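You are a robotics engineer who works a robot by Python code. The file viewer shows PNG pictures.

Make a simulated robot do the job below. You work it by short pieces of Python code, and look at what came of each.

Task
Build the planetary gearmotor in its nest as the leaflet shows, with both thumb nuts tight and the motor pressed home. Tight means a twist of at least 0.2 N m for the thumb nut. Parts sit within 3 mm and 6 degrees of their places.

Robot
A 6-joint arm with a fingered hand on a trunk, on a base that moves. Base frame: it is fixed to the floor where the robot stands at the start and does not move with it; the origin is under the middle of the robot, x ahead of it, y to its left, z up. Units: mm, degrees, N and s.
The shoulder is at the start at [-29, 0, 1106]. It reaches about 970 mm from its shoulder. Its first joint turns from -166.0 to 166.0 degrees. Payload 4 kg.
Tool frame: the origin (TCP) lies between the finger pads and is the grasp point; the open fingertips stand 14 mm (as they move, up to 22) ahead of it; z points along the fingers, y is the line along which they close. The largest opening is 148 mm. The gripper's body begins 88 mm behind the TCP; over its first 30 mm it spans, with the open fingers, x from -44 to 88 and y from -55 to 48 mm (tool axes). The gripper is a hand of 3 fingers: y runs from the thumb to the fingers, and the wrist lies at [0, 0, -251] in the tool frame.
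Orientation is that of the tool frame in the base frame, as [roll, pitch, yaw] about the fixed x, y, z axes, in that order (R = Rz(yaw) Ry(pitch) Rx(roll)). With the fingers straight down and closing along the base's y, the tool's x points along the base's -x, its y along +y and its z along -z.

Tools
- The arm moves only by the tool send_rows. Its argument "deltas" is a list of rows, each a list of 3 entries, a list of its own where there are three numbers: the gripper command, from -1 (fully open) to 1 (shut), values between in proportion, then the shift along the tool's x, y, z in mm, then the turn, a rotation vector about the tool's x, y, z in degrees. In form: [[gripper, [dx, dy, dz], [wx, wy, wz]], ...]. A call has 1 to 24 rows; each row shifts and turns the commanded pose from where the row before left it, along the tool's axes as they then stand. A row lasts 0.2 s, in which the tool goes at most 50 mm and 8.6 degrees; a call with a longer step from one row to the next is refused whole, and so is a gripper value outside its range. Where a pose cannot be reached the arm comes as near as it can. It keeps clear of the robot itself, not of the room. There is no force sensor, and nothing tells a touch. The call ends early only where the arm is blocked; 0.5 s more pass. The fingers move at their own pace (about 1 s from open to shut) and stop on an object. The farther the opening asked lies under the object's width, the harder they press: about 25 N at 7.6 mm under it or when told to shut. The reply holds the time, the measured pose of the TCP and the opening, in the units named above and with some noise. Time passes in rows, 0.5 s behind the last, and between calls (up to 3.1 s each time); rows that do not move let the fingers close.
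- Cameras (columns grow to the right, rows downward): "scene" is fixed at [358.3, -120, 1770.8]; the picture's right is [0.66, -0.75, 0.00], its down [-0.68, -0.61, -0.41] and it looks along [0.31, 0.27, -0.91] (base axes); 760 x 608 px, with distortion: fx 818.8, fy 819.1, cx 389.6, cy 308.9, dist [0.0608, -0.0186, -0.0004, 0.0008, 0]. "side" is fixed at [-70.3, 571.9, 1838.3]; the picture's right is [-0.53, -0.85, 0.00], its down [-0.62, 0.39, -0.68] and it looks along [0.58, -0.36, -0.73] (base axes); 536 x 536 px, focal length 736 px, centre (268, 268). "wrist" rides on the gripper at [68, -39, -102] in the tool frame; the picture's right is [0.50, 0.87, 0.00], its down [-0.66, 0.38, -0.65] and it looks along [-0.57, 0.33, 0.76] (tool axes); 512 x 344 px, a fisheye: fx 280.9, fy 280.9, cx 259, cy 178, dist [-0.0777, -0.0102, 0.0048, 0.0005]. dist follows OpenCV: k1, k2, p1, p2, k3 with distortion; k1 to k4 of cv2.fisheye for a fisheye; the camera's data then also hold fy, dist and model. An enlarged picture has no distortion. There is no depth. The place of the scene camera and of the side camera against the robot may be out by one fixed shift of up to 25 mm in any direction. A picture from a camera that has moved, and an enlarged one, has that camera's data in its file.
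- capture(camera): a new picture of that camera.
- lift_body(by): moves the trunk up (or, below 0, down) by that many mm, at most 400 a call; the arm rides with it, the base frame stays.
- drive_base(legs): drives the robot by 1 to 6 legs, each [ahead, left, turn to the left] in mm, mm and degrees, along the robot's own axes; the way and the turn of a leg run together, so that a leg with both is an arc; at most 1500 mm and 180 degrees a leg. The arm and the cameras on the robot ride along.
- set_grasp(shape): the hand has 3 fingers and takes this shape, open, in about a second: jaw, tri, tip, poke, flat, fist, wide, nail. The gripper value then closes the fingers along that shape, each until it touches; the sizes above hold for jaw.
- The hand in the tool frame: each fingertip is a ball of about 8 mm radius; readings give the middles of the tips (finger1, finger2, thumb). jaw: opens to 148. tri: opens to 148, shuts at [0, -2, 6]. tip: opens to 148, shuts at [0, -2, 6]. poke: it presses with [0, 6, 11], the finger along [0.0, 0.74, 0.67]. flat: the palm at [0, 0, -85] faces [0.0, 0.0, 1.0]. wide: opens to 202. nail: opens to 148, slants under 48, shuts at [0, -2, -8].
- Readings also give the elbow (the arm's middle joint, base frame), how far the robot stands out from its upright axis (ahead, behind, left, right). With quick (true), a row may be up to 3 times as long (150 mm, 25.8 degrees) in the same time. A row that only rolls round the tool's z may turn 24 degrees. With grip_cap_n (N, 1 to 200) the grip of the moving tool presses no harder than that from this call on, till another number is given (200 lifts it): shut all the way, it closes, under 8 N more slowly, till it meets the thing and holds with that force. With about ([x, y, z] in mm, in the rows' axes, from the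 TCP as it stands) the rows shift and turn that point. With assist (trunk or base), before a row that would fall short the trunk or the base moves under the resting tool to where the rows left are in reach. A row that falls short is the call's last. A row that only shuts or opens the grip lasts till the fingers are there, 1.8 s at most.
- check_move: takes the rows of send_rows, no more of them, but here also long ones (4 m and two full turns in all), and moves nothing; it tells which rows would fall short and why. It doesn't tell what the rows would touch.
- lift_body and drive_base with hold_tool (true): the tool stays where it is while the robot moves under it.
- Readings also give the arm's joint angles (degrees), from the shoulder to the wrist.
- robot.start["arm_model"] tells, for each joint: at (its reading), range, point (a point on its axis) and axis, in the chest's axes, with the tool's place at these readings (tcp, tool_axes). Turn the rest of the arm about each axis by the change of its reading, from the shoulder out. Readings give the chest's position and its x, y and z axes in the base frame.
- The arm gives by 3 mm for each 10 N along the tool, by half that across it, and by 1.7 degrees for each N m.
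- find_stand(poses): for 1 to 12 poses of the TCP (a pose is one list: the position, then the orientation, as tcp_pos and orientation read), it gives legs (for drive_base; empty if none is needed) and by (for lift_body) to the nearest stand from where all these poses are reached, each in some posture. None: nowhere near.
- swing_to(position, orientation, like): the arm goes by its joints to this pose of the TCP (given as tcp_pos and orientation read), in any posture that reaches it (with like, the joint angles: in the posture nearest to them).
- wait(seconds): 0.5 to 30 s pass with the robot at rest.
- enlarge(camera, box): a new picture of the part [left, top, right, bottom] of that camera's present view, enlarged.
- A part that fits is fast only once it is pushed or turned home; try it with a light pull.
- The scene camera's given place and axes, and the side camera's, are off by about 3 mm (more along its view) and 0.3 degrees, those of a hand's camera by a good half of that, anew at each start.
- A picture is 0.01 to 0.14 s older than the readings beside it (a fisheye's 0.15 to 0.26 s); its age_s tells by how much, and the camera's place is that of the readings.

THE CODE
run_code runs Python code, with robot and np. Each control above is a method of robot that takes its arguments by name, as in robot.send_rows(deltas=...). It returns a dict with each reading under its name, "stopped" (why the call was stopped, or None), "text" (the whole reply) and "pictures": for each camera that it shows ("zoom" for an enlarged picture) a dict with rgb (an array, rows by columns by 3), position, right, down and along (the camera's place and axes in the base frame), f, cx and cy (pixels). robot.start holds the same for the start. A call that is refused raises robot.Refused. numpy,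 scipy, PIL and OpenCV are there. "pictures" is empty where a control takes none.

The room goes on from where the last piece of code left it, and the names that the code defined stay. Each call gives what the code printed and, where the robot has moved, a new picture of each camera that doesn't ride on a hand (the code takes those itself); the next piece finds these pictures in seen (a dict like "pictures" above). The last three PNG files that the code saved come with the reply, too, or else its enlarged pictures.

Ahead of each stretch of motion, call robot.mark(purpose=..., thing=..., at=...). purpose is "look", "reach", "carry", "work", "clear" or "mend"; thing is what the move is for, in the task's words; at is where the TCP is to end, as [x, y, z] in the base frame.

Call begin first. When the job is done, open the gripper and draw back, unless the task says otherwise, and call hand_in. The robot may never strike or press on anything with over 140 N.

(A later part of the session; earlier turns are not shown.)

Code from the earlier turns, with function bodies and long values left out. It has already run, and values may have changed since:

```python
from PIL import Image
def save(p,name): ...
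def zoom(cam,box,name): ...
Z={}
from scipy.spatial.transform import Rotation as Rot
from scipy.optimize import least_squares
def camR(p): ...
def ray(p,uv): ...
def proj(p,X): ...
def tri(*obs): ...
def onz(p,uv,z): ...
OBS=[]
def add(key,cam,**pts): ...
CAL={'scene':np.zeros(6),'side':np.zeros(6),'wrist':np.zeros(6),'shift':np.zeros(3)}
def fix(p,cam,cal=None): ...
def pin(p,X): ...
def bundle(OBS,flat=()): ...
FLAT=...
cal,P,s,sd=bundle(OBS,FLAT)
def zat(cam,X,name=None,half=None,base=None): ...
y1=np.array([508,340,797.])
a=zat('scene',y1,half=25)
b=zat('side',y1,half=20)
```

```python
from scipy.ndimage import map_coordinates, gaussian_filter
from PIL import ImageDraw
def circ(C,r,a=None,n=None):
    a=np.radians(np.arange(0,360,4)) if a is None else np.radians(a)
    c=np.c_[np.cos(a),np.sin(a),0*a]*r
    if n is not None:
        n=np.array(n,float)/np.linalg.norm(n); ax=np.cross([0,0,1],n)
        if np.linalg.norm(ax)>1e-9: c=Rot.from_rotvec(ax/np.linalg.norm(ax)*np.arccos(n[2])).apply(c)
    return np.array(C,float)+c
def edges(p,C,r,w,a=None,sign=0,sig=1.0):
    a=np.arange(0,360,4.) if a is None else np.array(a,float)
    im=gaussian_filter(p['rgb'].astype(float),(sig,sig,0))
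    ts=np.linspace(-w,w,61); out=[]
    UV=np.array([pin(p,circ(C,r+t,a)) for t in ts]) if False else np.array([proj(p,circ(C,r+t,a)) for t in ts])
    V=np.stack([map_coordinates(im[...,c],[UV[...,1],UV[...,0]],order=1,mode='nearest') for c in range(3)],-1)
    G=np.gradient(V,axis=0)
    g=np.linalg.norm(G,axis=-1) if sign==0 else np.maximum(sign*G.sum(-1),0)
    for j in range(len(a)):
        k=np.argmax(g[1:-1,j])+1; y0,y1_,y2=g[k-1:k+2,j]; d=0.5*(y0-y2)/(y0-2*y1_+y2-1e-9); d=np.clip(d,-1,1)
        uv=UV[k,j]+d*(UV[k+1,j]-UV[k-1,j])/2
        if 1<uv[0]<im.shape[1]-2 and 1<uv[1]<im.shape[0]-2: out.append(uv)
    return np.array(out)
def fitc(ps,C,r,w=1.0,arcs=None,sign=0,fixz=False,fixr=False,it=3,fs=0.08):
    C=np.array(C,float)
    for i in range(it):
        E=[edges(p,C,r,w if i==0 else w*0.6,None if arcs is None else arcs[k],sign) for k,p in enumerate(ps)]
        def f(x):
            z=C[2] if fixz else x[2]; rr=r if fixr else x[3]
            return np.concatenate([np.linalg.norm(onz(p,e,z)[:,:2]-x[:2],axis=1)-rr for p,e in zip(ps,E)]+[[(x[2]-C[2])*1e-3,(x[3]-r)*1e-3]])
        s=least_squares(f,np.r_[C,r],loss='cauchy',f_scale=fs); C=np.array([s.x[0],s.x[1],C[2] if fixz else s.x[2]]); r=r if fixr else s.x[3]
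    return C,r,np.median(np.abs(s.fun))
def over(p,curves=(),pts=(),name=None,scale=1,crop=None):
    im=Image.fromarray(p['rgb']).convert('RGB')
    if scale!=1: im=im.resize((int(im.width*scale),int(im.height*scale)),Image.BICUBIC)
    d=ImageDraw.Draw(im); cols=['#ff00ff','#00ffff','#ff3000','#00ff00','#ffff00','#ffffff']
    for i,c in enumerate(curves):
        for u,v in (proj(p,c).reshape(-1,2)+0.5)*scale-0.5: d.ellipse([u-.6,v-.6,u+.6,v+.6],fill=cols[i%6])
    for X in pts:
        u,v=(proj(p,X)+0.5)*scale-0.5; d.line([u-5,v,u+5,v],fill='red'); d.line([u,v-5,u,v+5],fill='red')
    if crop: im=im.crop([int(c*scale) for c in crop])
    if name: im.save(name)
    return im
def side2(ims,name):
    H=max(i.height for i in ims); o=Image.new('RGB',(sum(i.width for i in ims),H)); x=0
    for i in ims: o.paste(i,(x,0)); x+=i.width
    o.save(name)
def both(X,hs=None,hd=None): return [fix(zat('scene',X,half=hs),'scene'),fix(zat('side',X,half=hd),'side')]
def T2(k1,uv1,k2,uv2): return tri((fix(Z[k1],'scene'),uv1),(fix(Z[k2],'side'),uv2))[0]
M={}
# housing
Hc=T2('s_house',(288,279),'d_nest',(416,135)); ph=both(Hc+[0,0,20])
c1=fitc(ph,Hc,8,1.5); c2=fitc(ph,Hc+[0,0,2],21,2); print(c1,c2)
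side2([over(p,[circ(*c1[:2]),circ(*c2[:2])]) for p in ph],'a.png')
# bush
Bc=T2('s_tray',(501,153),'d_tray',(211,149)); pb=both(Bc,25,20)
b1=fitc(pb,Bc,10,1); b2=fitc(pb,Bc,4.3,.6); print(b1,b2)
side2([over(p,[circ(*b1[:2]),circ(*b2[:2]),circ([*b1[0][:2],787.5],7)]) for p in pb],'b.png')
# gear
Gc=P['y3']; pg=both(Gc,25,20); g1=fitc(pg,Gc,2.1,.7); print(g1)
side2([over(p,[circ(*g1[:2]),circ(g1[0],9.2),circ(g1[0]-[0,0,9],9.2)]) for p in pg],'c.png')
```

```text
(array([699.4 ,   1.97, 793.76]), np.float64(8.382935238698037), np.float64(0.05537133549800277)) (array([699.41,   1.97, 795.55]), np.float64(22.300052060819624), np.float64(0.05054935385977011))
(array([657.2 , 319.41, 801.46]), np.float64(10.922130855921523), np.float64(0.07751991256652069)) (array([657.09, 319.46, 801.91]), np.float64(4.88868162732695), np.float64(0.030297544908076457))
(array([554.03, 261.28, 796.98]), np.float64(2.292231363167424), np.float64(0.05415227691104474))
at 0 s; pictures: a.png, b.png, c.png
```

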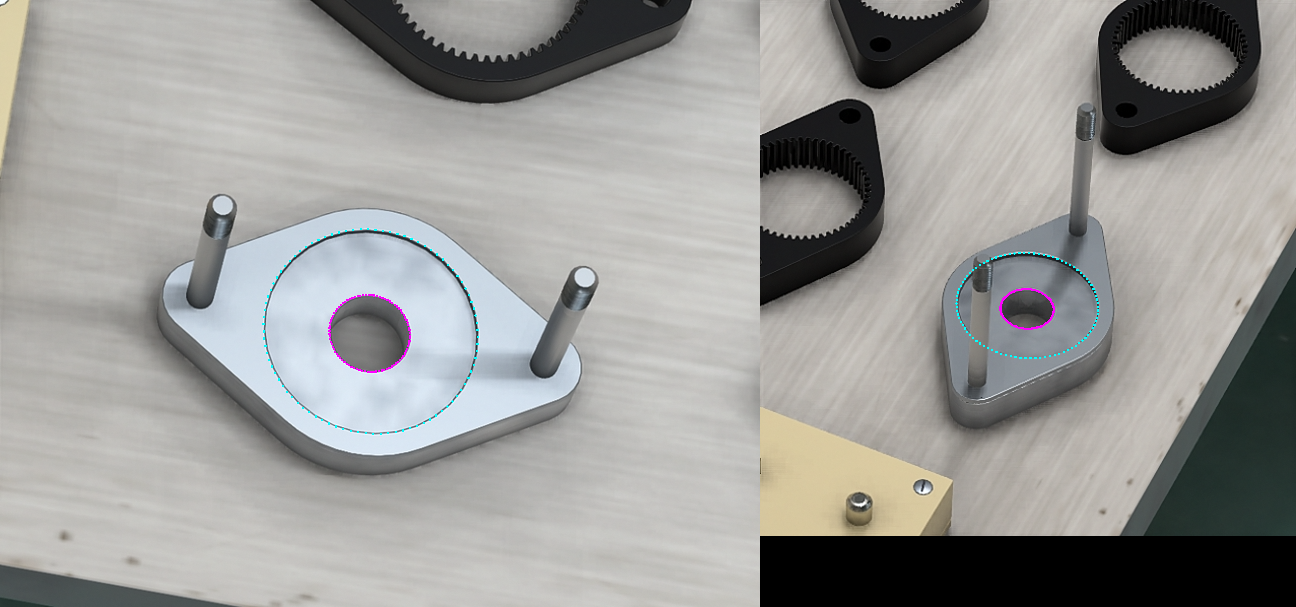

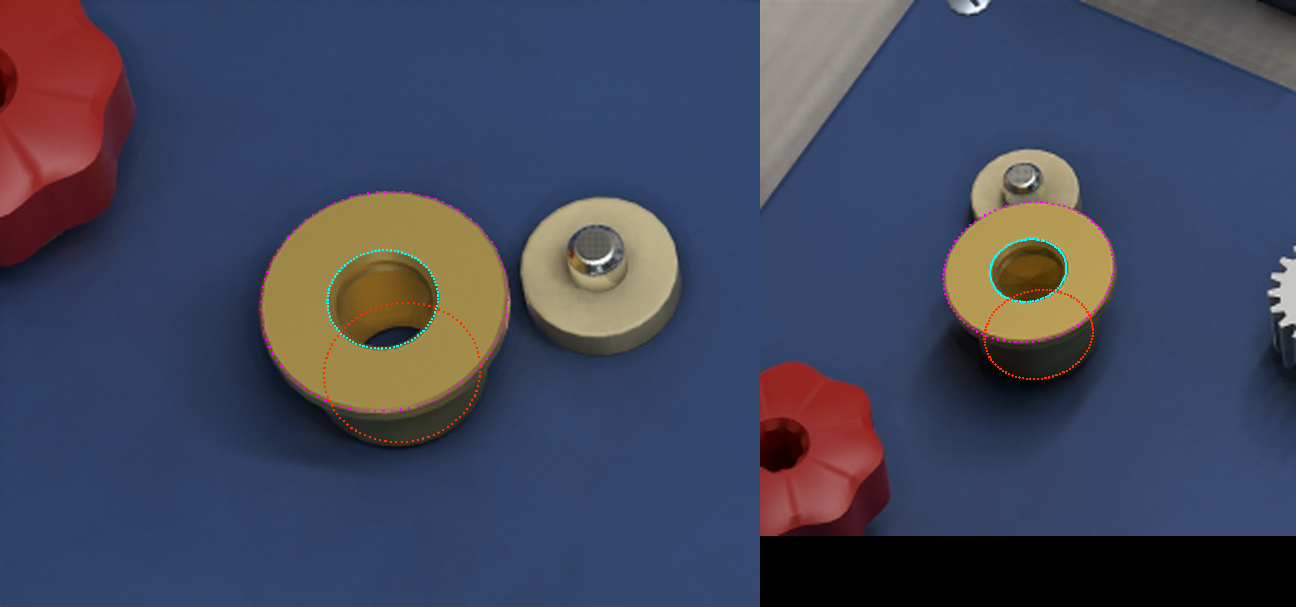

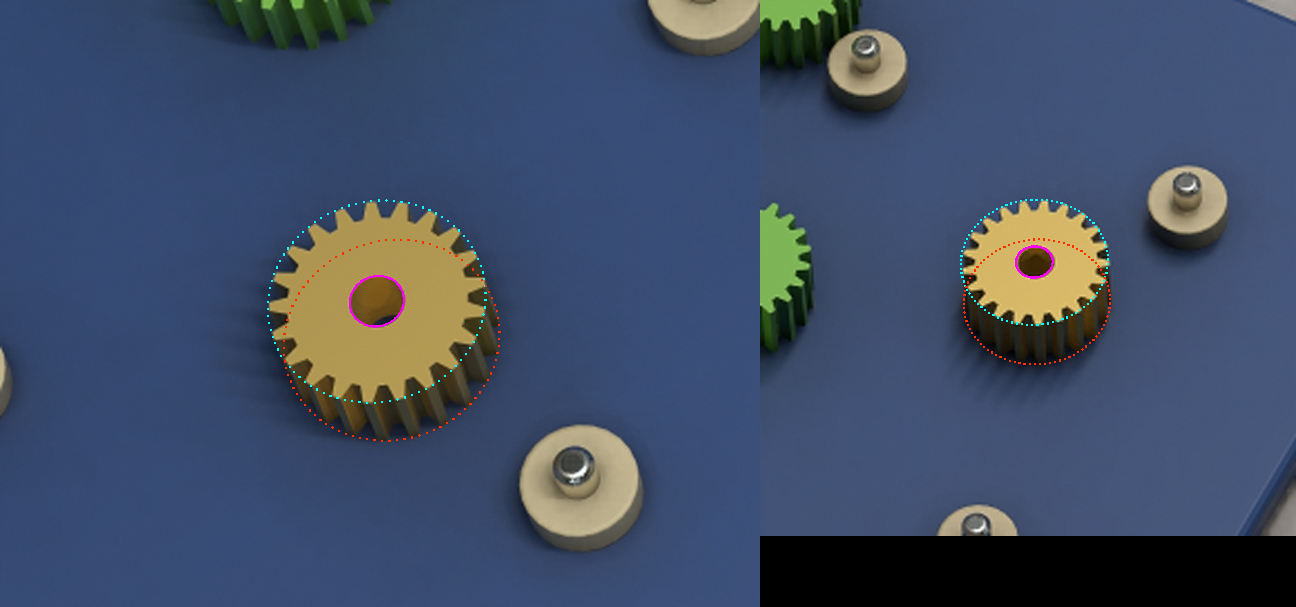

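```python
M['house']=c2[0]; M['bush']=b1[0].copy(); M['bush'][2]=801.9
ims=[]
CP={'c1':[((135.5,186),(131,367)),((80,243),(164,411)),((161,256),(197,364))],
    'c2':[((277,217),(196,290)),((269,291),(255,308)),((345,260),(250,259))],
    'c3':[((428,262),(272,213)),((471,327),(335,203)),((511,262),(293,168))]}
CC={'c1':((128,243),(165,395)),'c2':((298,270),(234,301)),'c3':((469,299),(301,210))}
for k in CP:
    pins=np.array([T2('s_car',a,'d_car',b) for a,b in CP[k]]); c=T2('s_car',CC[k][0],'d_car',CC[k][1])
    pc=both(c,25,20); f=fitc(pc,c,17,1.5,arcs=[np.arange(-40,130,3),np.arange(-130,60,3)])
    print(k,c,f,pins,pins.mean(0),np.linalg.norm(pins[:,:2]-pins.mean(0)[:2],axis=1))
    M[k]=f[0]; M[k+'pins']=pins
    side2([over(p,[circ(*f[:2]),circ(f[0]-[0,0,3],f[1])]+[circ(q,2) for q in pins]) for p in pc],{'c1':'a.png','c2':'b.png','c3':'c.png'}[k])
```

```text
c1 [716.95 256.96 822.92] (array([716.82, 257.15, 822.57]), np.float64(18.426459286228624), np.float64(0.06751291538483528)) [[728.05 263.91 831.65]
 [704.78 263.33 831.5 ]
 [716.65 243.85 831.86]] [716.49 257.03 831.67] [13.45 13.3  13.18]
c2 [741.98 215.94 822.76] (array([741.85, 215.88, 822.58]), np.float64(18.42245788160582), np.float64(0.06064729554628201)) [[746.88 228.05 831.68]
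 [728.3  214.41 831.78]
 [749.11 204.99 832.07]] [741.43 215.82 831.84] [13.39 13.21 13.28]
c3 [766.57 174.54 823.16] (array([766.85, 174.58, 822.62]), np.float64(18.426107727376117), np.float64(0.04948002393641815)) [[763.96 187.61 832.02]
 [756.65 165.82 831.52]
 [779.03 170.49 832.1 ]] [766.54 174.64 831.88] [13.23 13.26 13.16]
at 0 s; pictures: a.png, b.png, c.png
```

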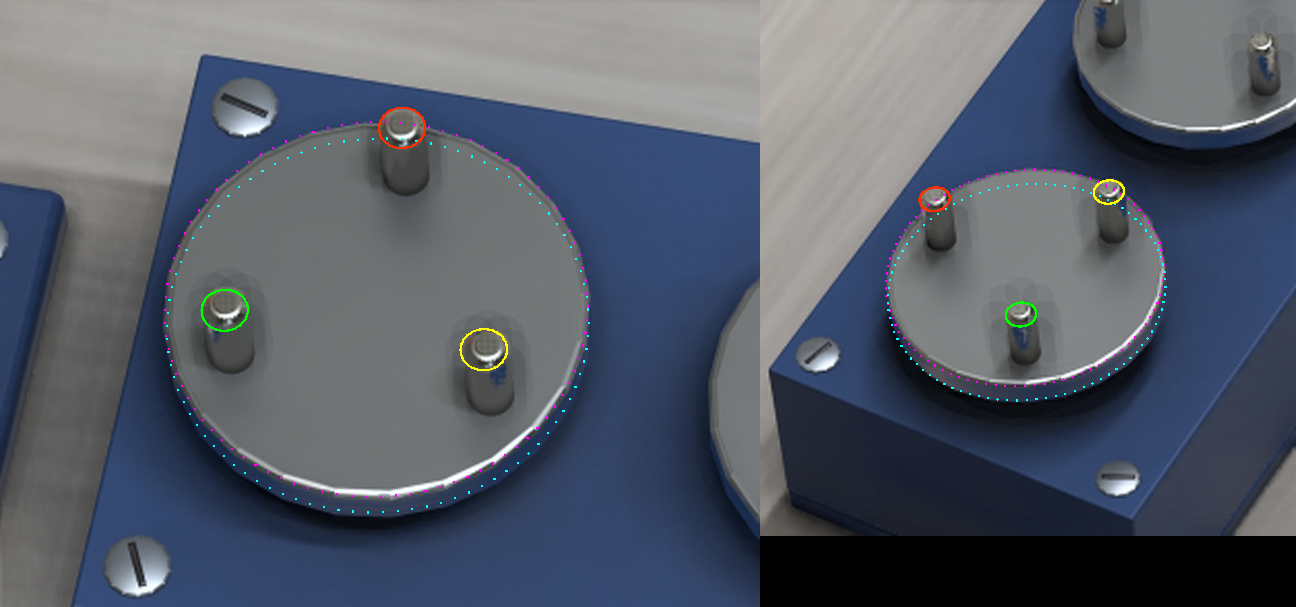

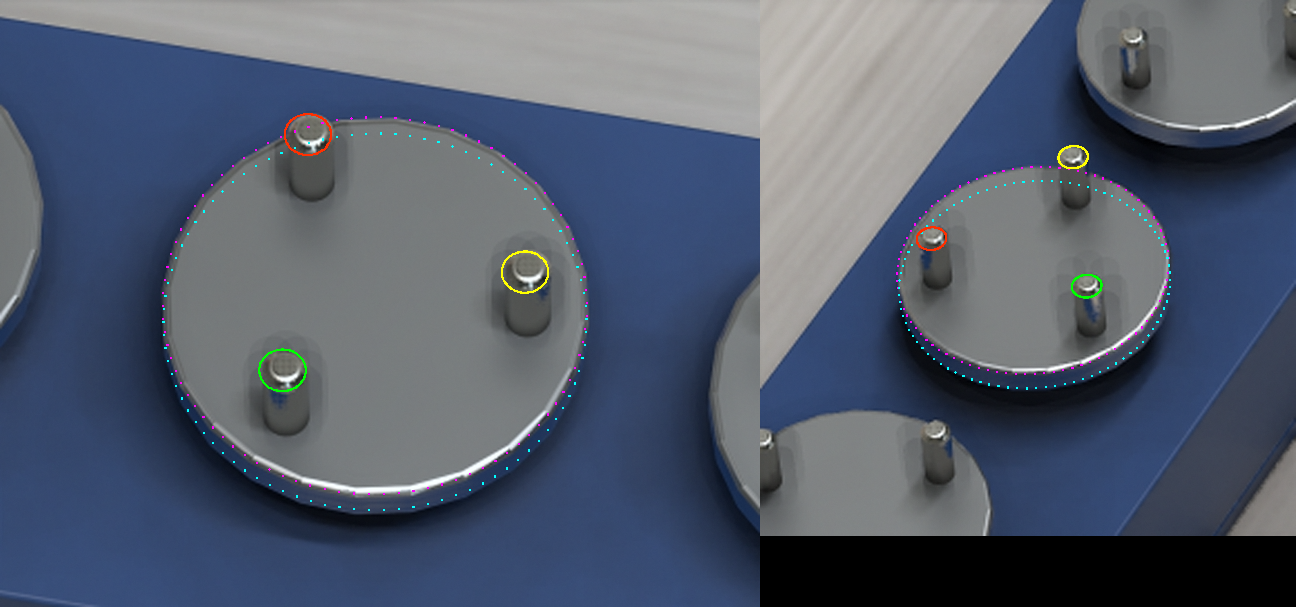

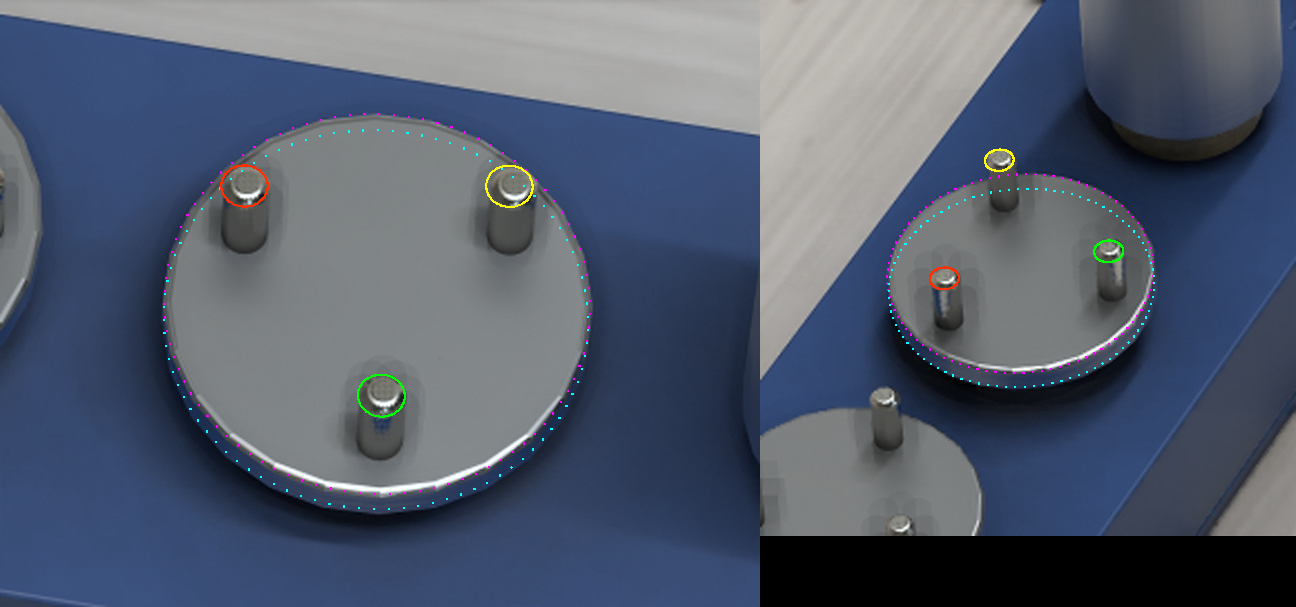

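```python
N0=P['nH'].copy()
du=(P['nBR']-P['nBL']+P['nFR']-P['nFL'])[:2]; TH=np.degrees(np.arctan2(du[1],du[0])); print('u angle',TH)
U=np.array([np.cos(np.radians(TH)),np.sin(np.radians(TH)),0]); V=np.array([-U[1],U[0],0])
def tb(X): d=np.array(X,float)-N0; return np.stack([d@U,d@V,np.array(X,float)[...,2]],-1)
def bs(u,v,z): return np.array([*(N0+u*U+v*V)[:2],z])
for n in P: print(n,tb(P[n]))
for n in ['house','bush','c1','c2','c3']: print(n,tb(M[n]))
S0=fix(robot.start['pictures']['scene'],'scene'); D0=fix(robot.start['pictures']['side'],'side')
print('table corner',tb(tri((S0,(142,383)),(D0,(229,494)))[0]),'edge',tb(onz(S0,(700,484),783)))
print('leaflet BL',tb(onz(S0,(245,175),783)),'BR',tb(onz(S0,(539,220),783)), tb(onz(D0,(79,385),783)),tb(onz(D0,(199,234),783)))
print('leaflet TR',tb(tri((S0,(589,3)),(D0,(121,106)))[0]))
print('stool',[tb(onz(S0,uv,460)) for uv in[(140,400),(60,510),(110,485)]],'foot',tb(onz(S0,(207,545),0)),tb(onz(S0,(52,574),0)),'leg',tb(onz(S0,(270,486),0)))
print('robot',tb([0,0,0]),'cams',tb(S0['position']),tb(D0['position']))
pm=both(P['mot']-[0,0,20],35,28); m1=fitc(pm,P['mot']-[0,0,1],13.5,2,arcs=[np.arange(-40,130,3),np.arange(-130,60,3)]); print(m1)
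side2([over(p,[circ(*m1[:2]),circ(m1[0]-[0,0,40],m1[1])]) for p in pm],'a.png')
cc=(P['covL']+P['covR'])/2; pc=both(cc,45,36); k1=fitc(pc,cc+[0,0,6],16.5,1.5);k2=fitc(pc,cc+[0,0,6],14.3,1); print(k1,k2)
side2([over(p,[circ(*k1[:2]),circ(*k2[:2])]) for p in pc],'b.png')
rc=(P['r1L']+P['r1R'])/2; pr=both(rc,45,36)
side2([over(p,[circ(rc,21.6),circ(rc,27.5),circ(P['r1L'],8),circ(P['r1L']-[0,0,13],8)]) for p in pr],'c.png')
```

```text
u angle -58.73943985134793
bBL [-89.42 143.83 812.57]
bFL [-89.56  97.72 812.58]
bFR [ 85.6   97.65 812.58]
covL [214.11 150.76 798.16]
covR [286.58 150.98 797.85]
g2 [-176.67   17.67  796.52]
g3 [-136.12   33.59  796.52]
gasR [188.16 151.17 794.57]
mot [ 70.42 120.87 858.93]
nBL [-48.23  31.26 804.32]
nBR [ 48.24  31.26 804.3 ]
nFL [-48.32 -31.12 804.33]
nFR [ 48.24 -31.13 804.32]
nH [  0.     0.   804.13]
r1L [114.64  60.62 795.39]
r1R [187.12  60.4  795.39]
r2L [221.29  65.6  795.38]
r2R [292.91  77.36 795.39]
r3L [229.73 -19.62 795.37]
r3R [302.03 -27.36 795.39]
studL [100.42 -24.91 851.57]
studR [173.02 -26.89 851.28]
tBL [-277.52  139.02  788.32]
tBR [-114.7   138.91  788.35]
tFL [-277.57  -48.2   788.32]
tFR [-114.82  -48.26  788.33]
w2 [-196.14   65.72  800.13]
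w3 [-140.96   65.7   800.15]
y3 [-160.44  -15.83  796.52]
house [136.69 -26.22 795.55]
bush [-156.57  102.42  801.9 ]
c1 [-72.41 121.09 822.57]
c2 [-24.14 121.06 822.58]
c3 [ 24.13 121.   822.62]
table corner [-307.97  -84.55  778.94] edge [397.39 -87.56 783.  ]
leaflet BL [-255.79  244.79  783.  ] BR [168.68 245.7  783.  ] [-250.15  240.55  783.  ] [163.73 243.3  783.  ]
leaflet TR [ 168.12  390.37 1045.38]
stool [array([-421.81,  -22.8 ,  460.  ]), array([-489.65, -218.6 ,  460.  ]), array([-425.34, -167.61,  460.  ])] foot [-357.34 -183.07    0.  ] [-654.47 -292.67    0.  ] leg [-256.97  -40.27    0.  ]
robot [-224.57 -625.11    0.  ] cams [  68.36 -368.15 1782.73] [-744.67 -373.73 1847.76]
(array([790.57, 134.99, 856.62]), np.float64(13.747825959133257), np.float64(0.029599354058401417))
(array([909.58,  -3.55, 803.68]), np.float64(16.38718658186696), np.float64(0.23186787809029674)) (array([909.58,  -3.12, 804.  ]), np.float64(14.656831539079324), np.float64(0.15298271313539757))
at 0 s; pictures: a.png, b.png, c.png
```

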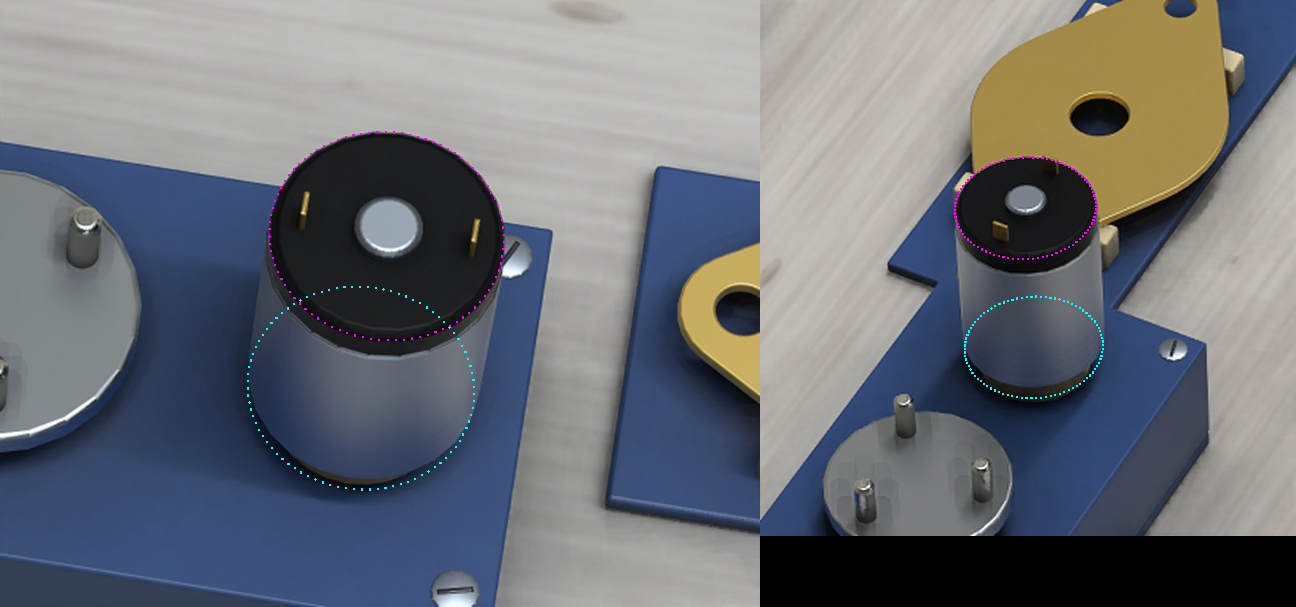

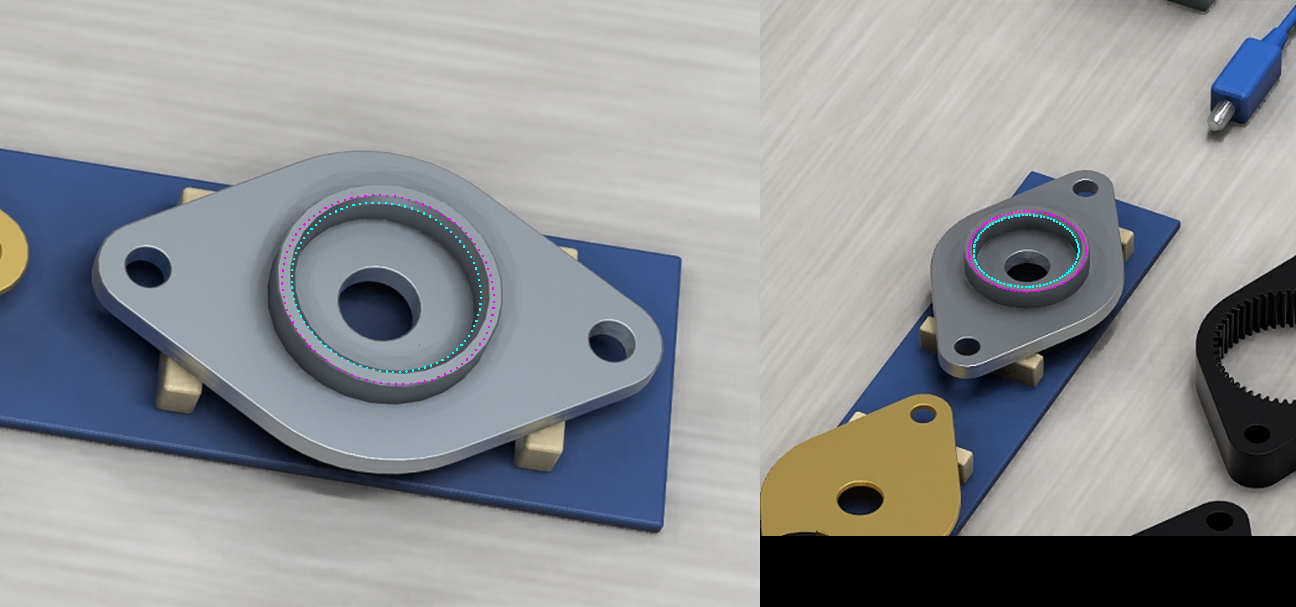

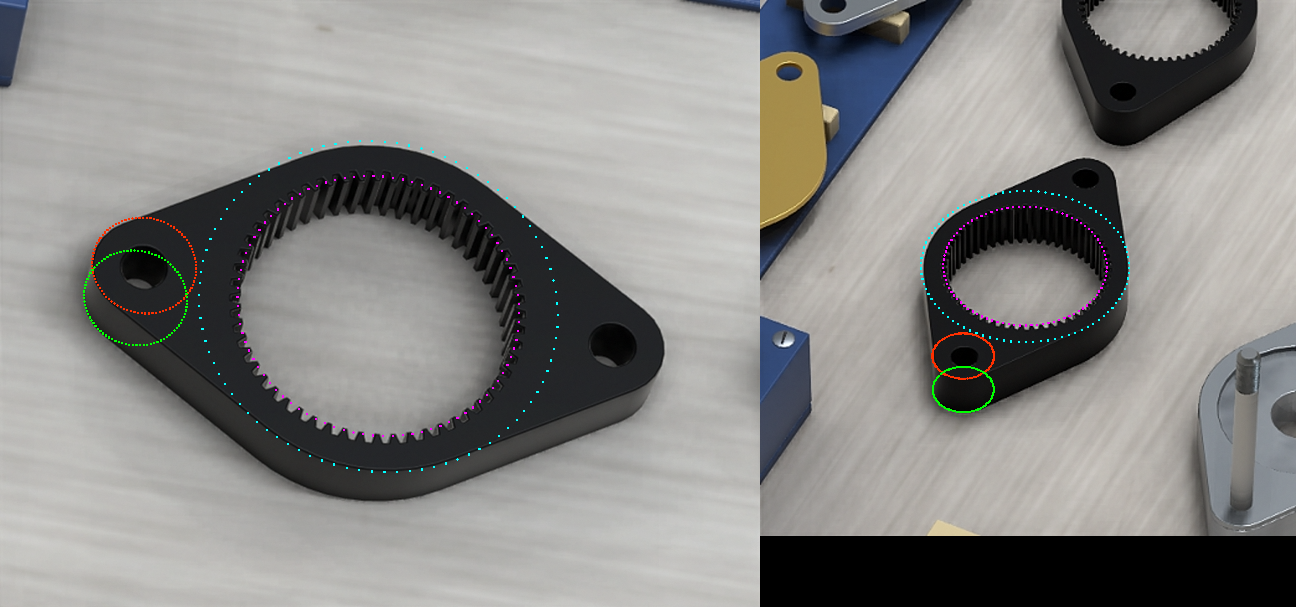

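```python
zoom('wrist',[340,0,512,110],'a.png')
W0=robot.start['pictures']['wrist']
print(tb(onz(W0,(400,10),0)),onz(W0,(400,10),0),onz(W0,(400,10),700), ray(W0,(400,10)))
poses=[list(bs(u,v,z))+[180,0,yaw] for (u,v,z,yaw) in [(0,0,820,180),(250,151,800,180),(-250,102,810,180),(-220,-20,800,180),(266,-24,795,180)]]
try:
    r=robot.find_stand(poses=poses); print(r)
except Exception as e: print(e)
```

```text
[-468.87 -486.61    0.  ] [ -8.38 280.7    0.  ] [167.5  -51.89 700.  ] [-0.22  0.42 -0.88]
{'stopped': None, 'text': 'legs: [[375.0, 0.0, 0.0]]\nby: 0.0', 'legs': [[375.0, 0.0, 0.0]], 'by': 0.0, 'pictures': {}}
at 0 s; pictures: scene, side, a.png
```

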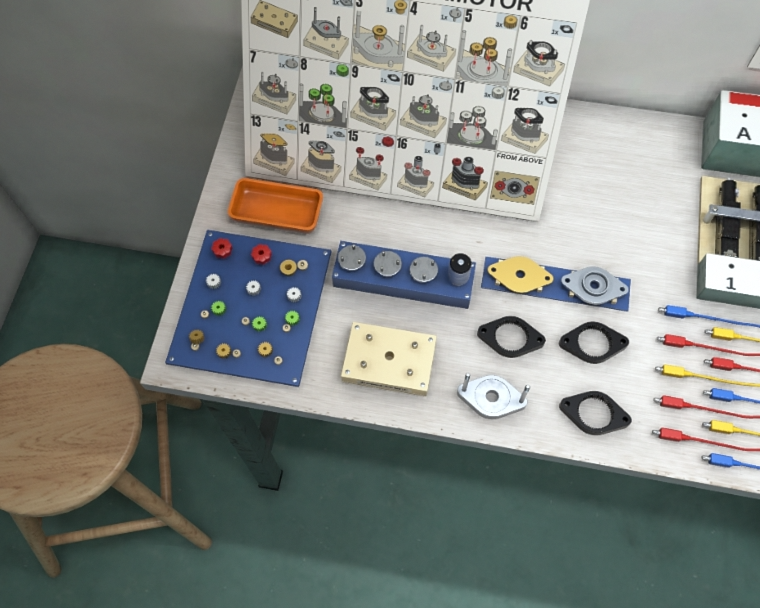

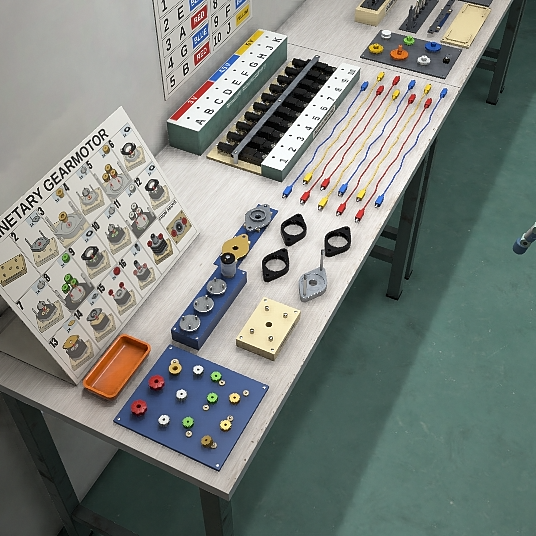

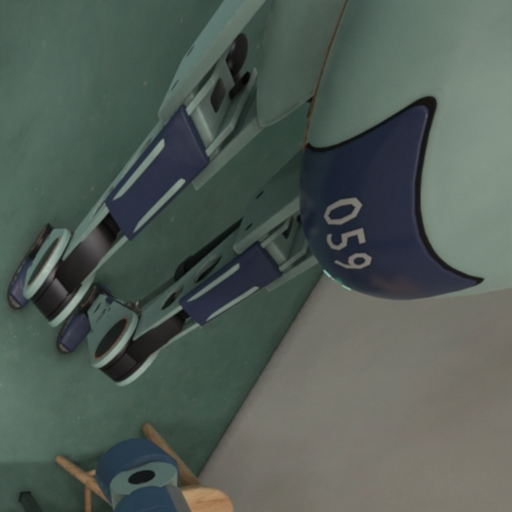

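```python
p=robot.enlarge(camera='wrist',box=[340,0,512,110])['pictures']['zoom']
for uv,y in [((345,235),0),((300,190),0),((10,300),-110),((62,348),110)]:
    d=ray(p,uv);o=p['position']; print(uv,o+d*(y-o[1])/d[1], onz(p,uv,0))
AM=robot.start['arm_model']
def fk(q,chest_p,chest_R):
    R=np.eye(3);t=np.zeros(3);pts=[]
    for i in range(7):
        a=np.array(AM['axis'][i]);pt=np.array(AM['point'][i]); pts.append(R@pt+t)
        if np.linalg.norm(a)<.5: continue
        Ri=Rot.from_rotvec(a/np.linalg.norm(a)*np.radians(q[i]-AM['at'][i])).as_matrix()
        t=R@(pt-Ri@pt)+t; R=R@Ri
    Rt=R@np.array(AM['tool_axes']).T; X=R@np.array(AM['tcp'])+t
    return chest_p+chest_R@X,chest_R@Rt,[chest_p+chest_R@x for x in pts]
cp0=np.array(robot.start['chest position']);cR0=np.array(robot.start['chest axes']).T
print(fk(AM['at'],cp0,cR0))
def Rdown(psi): # psi: direction of the tool's +y (thumb -> fingers) in the base, degrees
    y=np.array([np.cos(np.radians(psi)),np.sin(np.radians(psi)),0]); z=np.array([0,0,-1.]); return np.c_[np.cross(y,z),y,z]
def ik(X,R,cp,cR,q0=None):
    q0=np.array(AM['at'] if q0 is None else q0,float); idx=[0,1,3,4,5,6]
    def f(x):
        q=q0.copy();q[idx]=x;a,b,_=fk(q,cp,cR); return np.r_[a-X,np.degrees(Rot.from_matrix(b@R.T).as_rotvec())*3]
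    s=least_squares(f,q0[idx]); q=q0.copy();q[idx]=s.x; return q,np.linalg.norm(s.fun)
HEAD=TH+90
for u0,v0 in[(-40,-420),(-80,-400)]:
    Rb=Rot.from_euler('z',HEAD,degrees=True).as_matrix(); cp=bs(u0,v0,0)+Rb@cp0; cR=Rb@cR0
    print(u0,v0,bs(u0,v0,0))
    for (u,v,z) in [(0,0,820),(0,0,900),(250,151,800),(-250,102,810),(-220,-20,800),(266,-24,795)]:
        q,e=ik(bs(u,v,z),Rdown(90+HEAD),cp,cR); print((u,v,z),q,round(e,1),tb(fk(q,cp,cR)[2][3]))
```

```text
(345, 235) [ 48.25   0.   784.42] [-460.29  576.71    0.  ]
(300, 190) [ -7.83   0.   679.49] [-430.62  385.28    0.  ]
(10, 300) [  73.   -110.      8.73] [  71.42 -108.84    0.  ]
(62, 348) [ 68.24 110.   -14.91] [ 70.95 105.22   0.  ]
(array([ 346.46, -221.4 , 1034.53]), array([[-1., -0.,  0.],
       [ 0.,  1., -0.],
       [-0., -0., -1.]]), [array([-53.84,   0.6 , 940.1 ]), array([ -28.93,    0.6 , 1105.74]), array([   0.28,   -7.6 , 1213.9 ]), array([  98.94,  -47.3 , 1456.43]), array([ 191.83, -109.7 , 1422.54]), array([ 346.43, -221.4 , 1285.22]), array([ 346.43, -221.4 , 1215.24])])
-40 -420 [271.11 -51.34   0.  ]
(0, 0, 820) [  5.17  31.55   0.   114.91   1.82  25.03 -96.77] 0.0 [ -20.01 -179.56 1367.74]
(0, 0, 900) [  5.31  21.49   0.   114.73   1.37  35.27 -96.37] 0.0 [ -24.62 -229.27 1410.9 ]
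(250, 151, 800) [  25.79   59.63    0.     57.12    4.5    55.61 -118.09] 0.0 [ 108.34 -120.92 1214.6 ]
(-250, 102, 810) [-20.79  46.87   0.    82.69  -4.47  42.52 -66.13] 0.0 [-146.8  -138.32 1289.77]
(-220, -20, 800) [-22.53  35.96   0.   111.61  -7.82  24.72 -60.58] 0.0 [-136.66 -178.21 1348.86]
(266, -24, 795) [  35.55   42.63    0.     98.65    9.37   32.09 -133.21] 0.0 [ 123.13 -185.25 1318.56]
-80 -400 [267.45  -6.77   0.  ]
(0, 0, 820) [  10.64   30.52    0.    117.78    3.98   23.34 -104.18] 0.0 [ -39.44 -167.17 1372.98]
(0, 0, 900) [  10.93   20.14    0.    117.6     2.9    33.9  -103.23] 0.0 [ -49.37 -218.77 1416.36]
(250, 151, 800) [  29.61   60.08    0.     56.74    5.1    55.84 -122.21] 0.0 [  89.16 -110.78 1213.39]
(-250, 102, 810) [-17.67  43.05   0.    91.05  -4.21  37.82 -69.19] 0.0 [-166.6  -125.07 1310.43]
(-220, -20, 800) [-18.67  33.29   0.   118.24  -7.79  20.53 -64.23] 0.0 [-156.54 -163.15 1361.12]
(266, -24, 795) [  40.26   43.93    0.     96.55   10.07   33.38 -138.38] 0.0 [ 104.99 -176.06 1313.69]
at 0 s; pictures: 053_zoom.png
```

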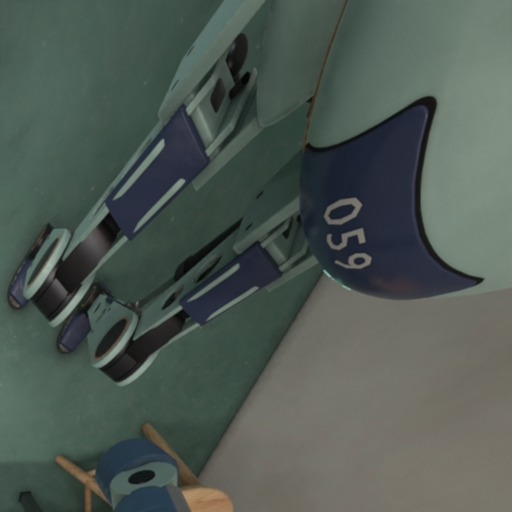

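```python
robot.mark(purpose='reach',thing='housing (stand at the nest)',at=[677,-17,1035])
r=robot.drive_base(legs=[[259,-80,31.3]]); print(r['text']); ST=r
print(tb([*r['robot x, y, heading'][:2],0]),tb(r['tcp_pos']))
```

```text
time: 2.3
tcp_pos: [679.2, -6.5, 1034.4]
orientation: [180.0, 0.0, -147.6]
width: 147.8
shape: jaw
fingertips: [[70.9, 41.3, 6.4], [-70.5, 40.7, 6.3], [-0.3, -82.0, 6.5]]
joint angles: [32.8, 7.8, 0.0, 110.9, 5.7, 54.2, -125.8]
elbow: [373.9, 7.3, 1456.0]
trunk travel left (down, up): [-257.0, 60.0]
robot x, y, heading: [268.6, -4.7, 32.5]
stands out: [429.0, 289.0, 338.0, 313.0]
chest position: [217.0, -37.2, 1110.2]
chest axes: [[0.8346, 0.5303, -0.149], [-0.5362, 0.8441, 0.0002], [0.1259, 0.0797, 0.9888]]
[ -81.17 -397.95    0.  ] [ 133.44  -47.89 1034.4 ]
at 2 s; pictures: scene, side
```

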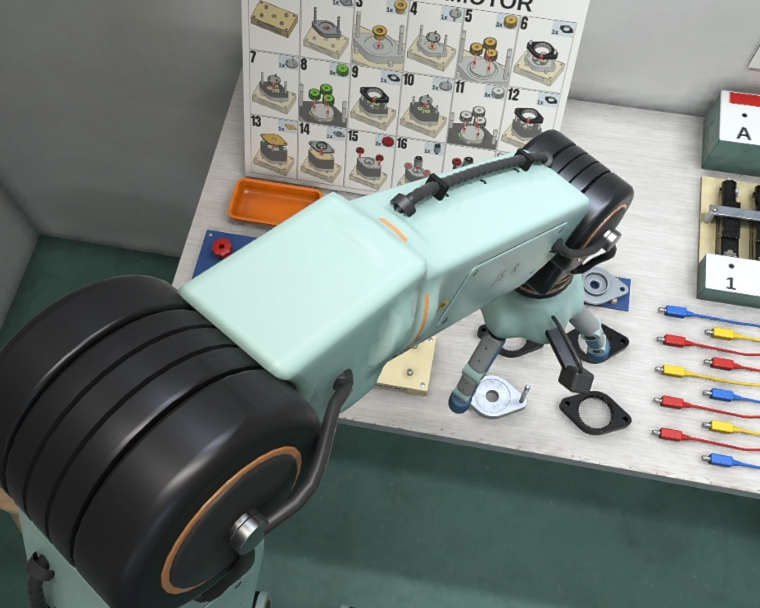

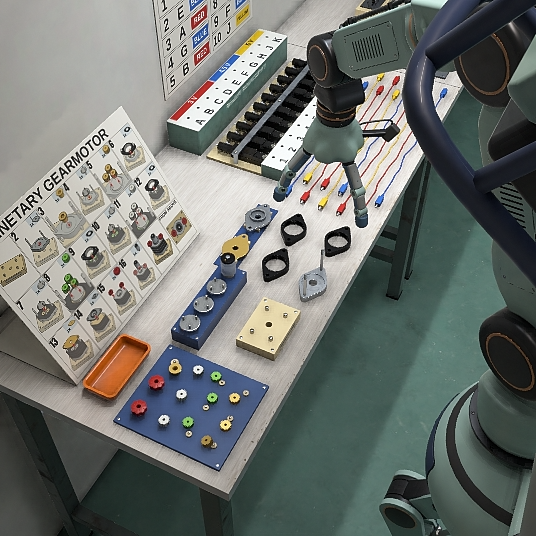

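```python
w=robot.capture(camera='wrist')['pictures']['wrist']; W1=w
Image.fromarray(w['rgb']).resize((1024,688),Image.BICUBIC).save('a.png')
Z['d_hand']=zoom('side',[265,115,405,240],'b.png')
Z['s_hand']=zoom('scene',[440,290,625,425],'c.png')
```

```text
at 2 s; pictures: a.png, b.png, c.png
```

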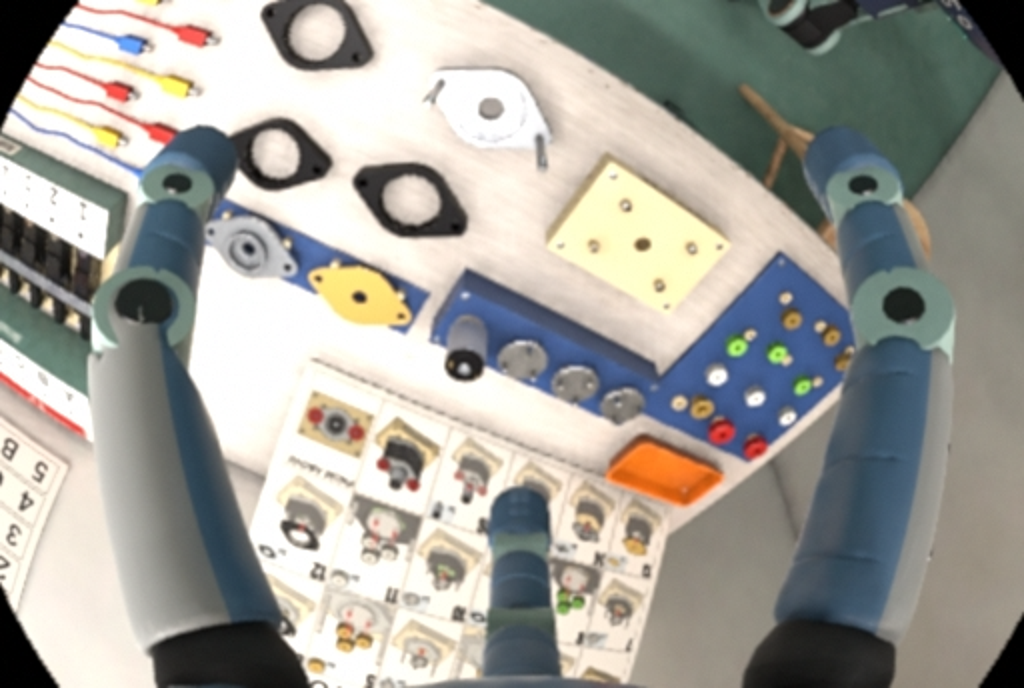

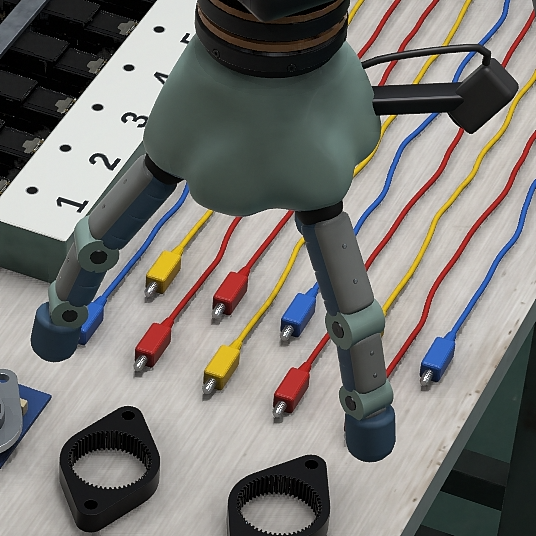

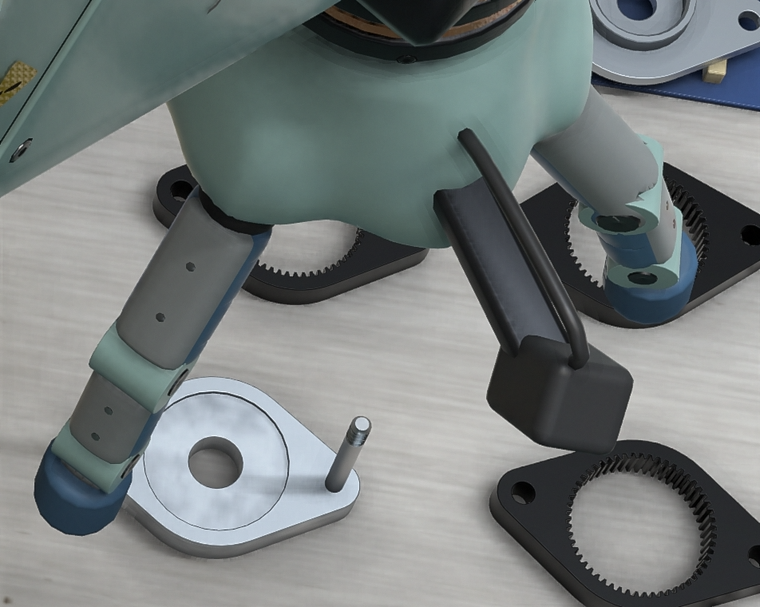

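```python
def wz(X,half=42,W=None):
    W=W or robot.capture(camera='wrist')['pictures']['wrist']
    return zat('wrist',X,half=half,base=fix(W,'wrist'))
Z['w1_nest']=wz(N0,50,W1); Z['w1_tray']=wz(bs(-180,50,795),50,W1); Z['w1_r']=wz(bs(200,100,795),70,W1); Z['w1_h']=wz(bs(200,-20,795),70,W1);Z['w1_c']=wz(bs(0,120,820),60,W1)
o=lambda k: over(fix(Z[k],'wrist'),pts=list(P.values()))
side2([o('w1_nest'),o('w1_tray')],'a.png'); side2([o('w1_r'),o('w1_h')],'b.png'); o('w1_c').save('c.png')
```

```text
at 2 s; pictures: a.png, b.png, c.png
```

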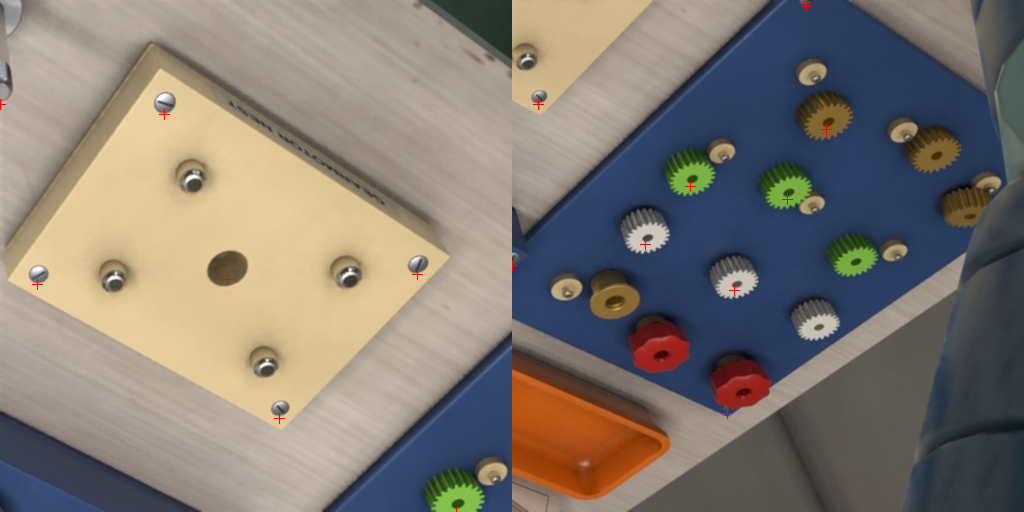

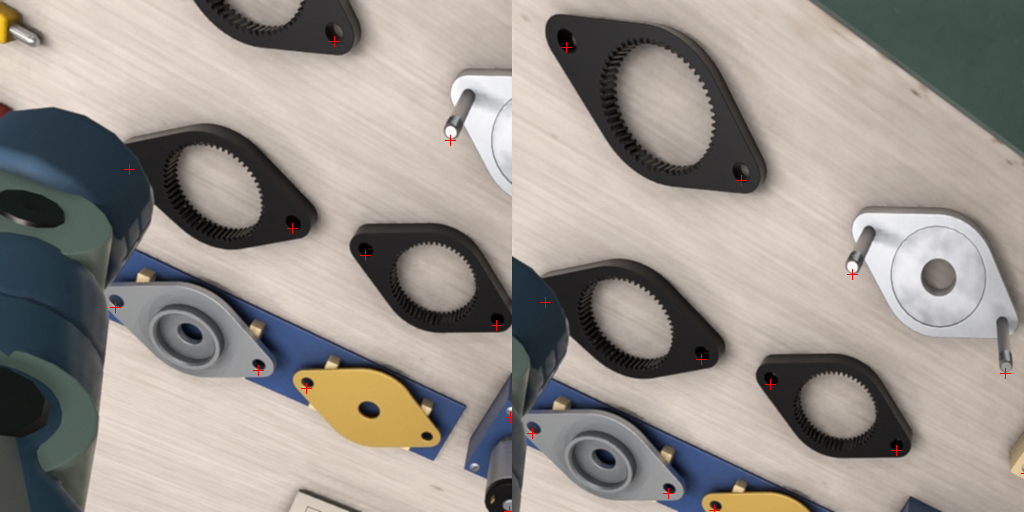

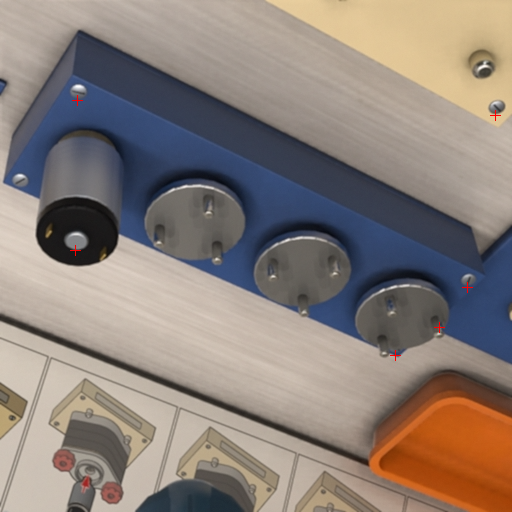

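```python
add('w1_nest','wrist',nFR=(165,102.5),nBR=(38.5,274),nFL=(418,264.5),nBL=(280,408.5),nH=(227.5,268.5))
add('w1_tray','wrist',y3=(316.5,122),g3=(180.5,179),g2=(277,192),w3=(135.5,238),w2=(224.5,284),nBL=(27.5,97))
add('w1_r','wrist',r3L=(334,32.5),r2L=(292.5,221.5),r1R=(365.5,249),r1L=(497,319.5),covR=(116.5,301.5),covL=(259,365),gasR=(307,383),gasL=(427,436),studR=(451,131.5))
add('w1_h','wrist',r3R=(54,37.5),r3L=(229.5,172),r2L=(190,353),r1R=(258.5,378),r1L=(384.5,445),studR=(340,265.5),covL=(157,488),covR=(21.5,428))
add('w1_c','wrist',bFR=(78.5,92),bFL=(468.5,280),mot=(75.5,241),nBL=(497,106.5))
def bundle(OBS,flat=(),dist=()):
    names=sorted({o[2] for o in OBS}); names=[n for n in names if len({tuple(np.round(o[0]['position'])) for o in OBS if o[2]==n})>1]
    X0=np.array([tri(*[(fix(o[0],o[1]),o[3]) for o in OBS if o[2]==n])[0] for n in names])
    O=[o for o in OBS if o[2] in names]; ni={n:i for i,n in enumerate(names)}
    views=sorted({tuple(o[0]['position']) for o in O if o[1]=='wrist'}); nv=len(views)
    G={}
    for p,cam,n,uv in O: G.setdefault(id(p),[p,cam,[],[]]); G[id(p)][2].append(ni[n]); G[id(p)][3].append(uv)
    def un(x): return {'scene':x[:6],'side':x[6:12],'wrist':x[12:18],'shift':x[18:21]},x[21:21+6*nv].reshape(-1,6),x[21+6*nv:].reshape(-1,3)
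    def f(x):
        cal,dv,X=un(x); r=[]
        for p,cam,ii,uv in G.values():
            c2=cal
            if cam=='wrist': c2=dict(cal); c2['wrist']=cal['wrist']+dv[views.index(tuple(p['position']))]
            q=fix(p,cam,c2); c=(X[ii]-q['position'])@camR(q).T
            r.append(((c[:,:2]/c[:,2:]*q['f']+[q['cx'],q['cy']]-np.array(uv))/0.8).ravel())
        for c in('scene','side'): r.append(cal[c]/[2.5,2.5,4,.25,.25,.25])
        r.append(cal['wrist']/[1.5,1.5,2,.2,.2,.2]); r.append(cal['shift']/15); r.append((dv/[.15,.15,.15,.04,.04,.04]).ravel())
        for g in flat:
            z=np.array([X[ni[n]][2] for n in g]); r.append((z-z.mean())/0.1)
        return np.concatenate(r)
    x0=np.r_[CAL['scene'],CAL['side'],CAL['wrist'],CAL['shift'],np.zeros(6*nv),X0.ravel()]
    s=least_squares(f,x0,loss='soft_l1'); cal,dv,X=un(s.x)
    cov=np.linalg.inv(s.jac.T@s.jac); sd=np.sqrt(np.diag(cov))
    print(cal,'\nviews',dv,'\nrms',np.sqrt(np.mean(s.fun**2)),np.abs(s.fun).max(),'sd wrist',sd[12:18],'sd nest',sd[21+6*nv+3*ni['nH']:][:3])
    return cal,dict(zip(names,X))
cal,P=bundle(OBS,FLAT); CAL.update(cal)
print(P['nH'],np.linalg.norm(P['r1L']-P['r1R']),np.linalg.norm(P['nBL']-P['nBR']),P['r1L'],P['tFR'])
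```

```text
{'scene': array([-0.9 ,  0.38, -1.73,  0.06, -0.12,  0.09]), 'side': array([-0.57, -0.75,  3.46, -0.08,  0.1 ,  0.11]), 'wrist': array([-0.67,  0.71,  1.34,  0.36,  0.01,  0.1 ]), 'shift': array([18.11,  1.99,  5.85])} 
views [[-0.02 -0.05  0.04  0.03  0.   -0.01]
 [ 0.01  0.06 -0.04 -0.02  0.    0.01]] 
rms 0.46153178333703204 2.84428633249739 sd wrist [1.6  1.57 2.16 0.08 0.1  0.1 ] sd nest [1.44 1.43 2.33]
[650.97 129.54 803.33] 72.12412706604896 96.00832085090494 [761.47  63.11 794.77] [550.67 202.63 787.57]
at 2 s; pictures: none, as the robot has not moved
```

```python
def Rof(r): return Rot.from_euler('xyz',r['orientation'],degrees=True).as_matrix()
def tips(r): return np.array(r['tcp_pos'])+np.array(r['fingertips'])@Rof(r).T
def ball(p,C,rad):
    d=np.array(C)-p['position']; return circ(C,rad,n=d)
t=tips(ST); print(t)
pp=both(t[0]+[0,0,12],25,20); p2=fix(zat('side',t[1]+[0,0,12],half=20),'side')
side2([over(p,[ball(p,t[0],8),circ(t[0]-[0,0,8],5),circ(t[0]+[0,0,10],9)],pts=[t[0]]) for p in pp],'a.png')
over(p2,[ball(p2,t[1],8),circ(t[1]-[0,0,8],5),circ(t[1]+[0,0,10],9)],pts=[t[1]],name='b.png')
ws=[fix(wz(t[i],30,W1),'wrist') for i in range(3)]
side2([over(p,[ball(p,t[i],8),circ(t[i]-[0,0,8],5),circ(t[i]+[0,0,10],9)],pts=[t[i]]) for i,p in enumerate(ws)],'c.png')
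```

```text
[[ 597.21   -9.62 1028.  ]
 [ 716.92   65.64 1028.1 ]
 [ 723.39  -75.57 1027.9 ]]
at 2 s; pictures: a.png, b.png, c.png
```

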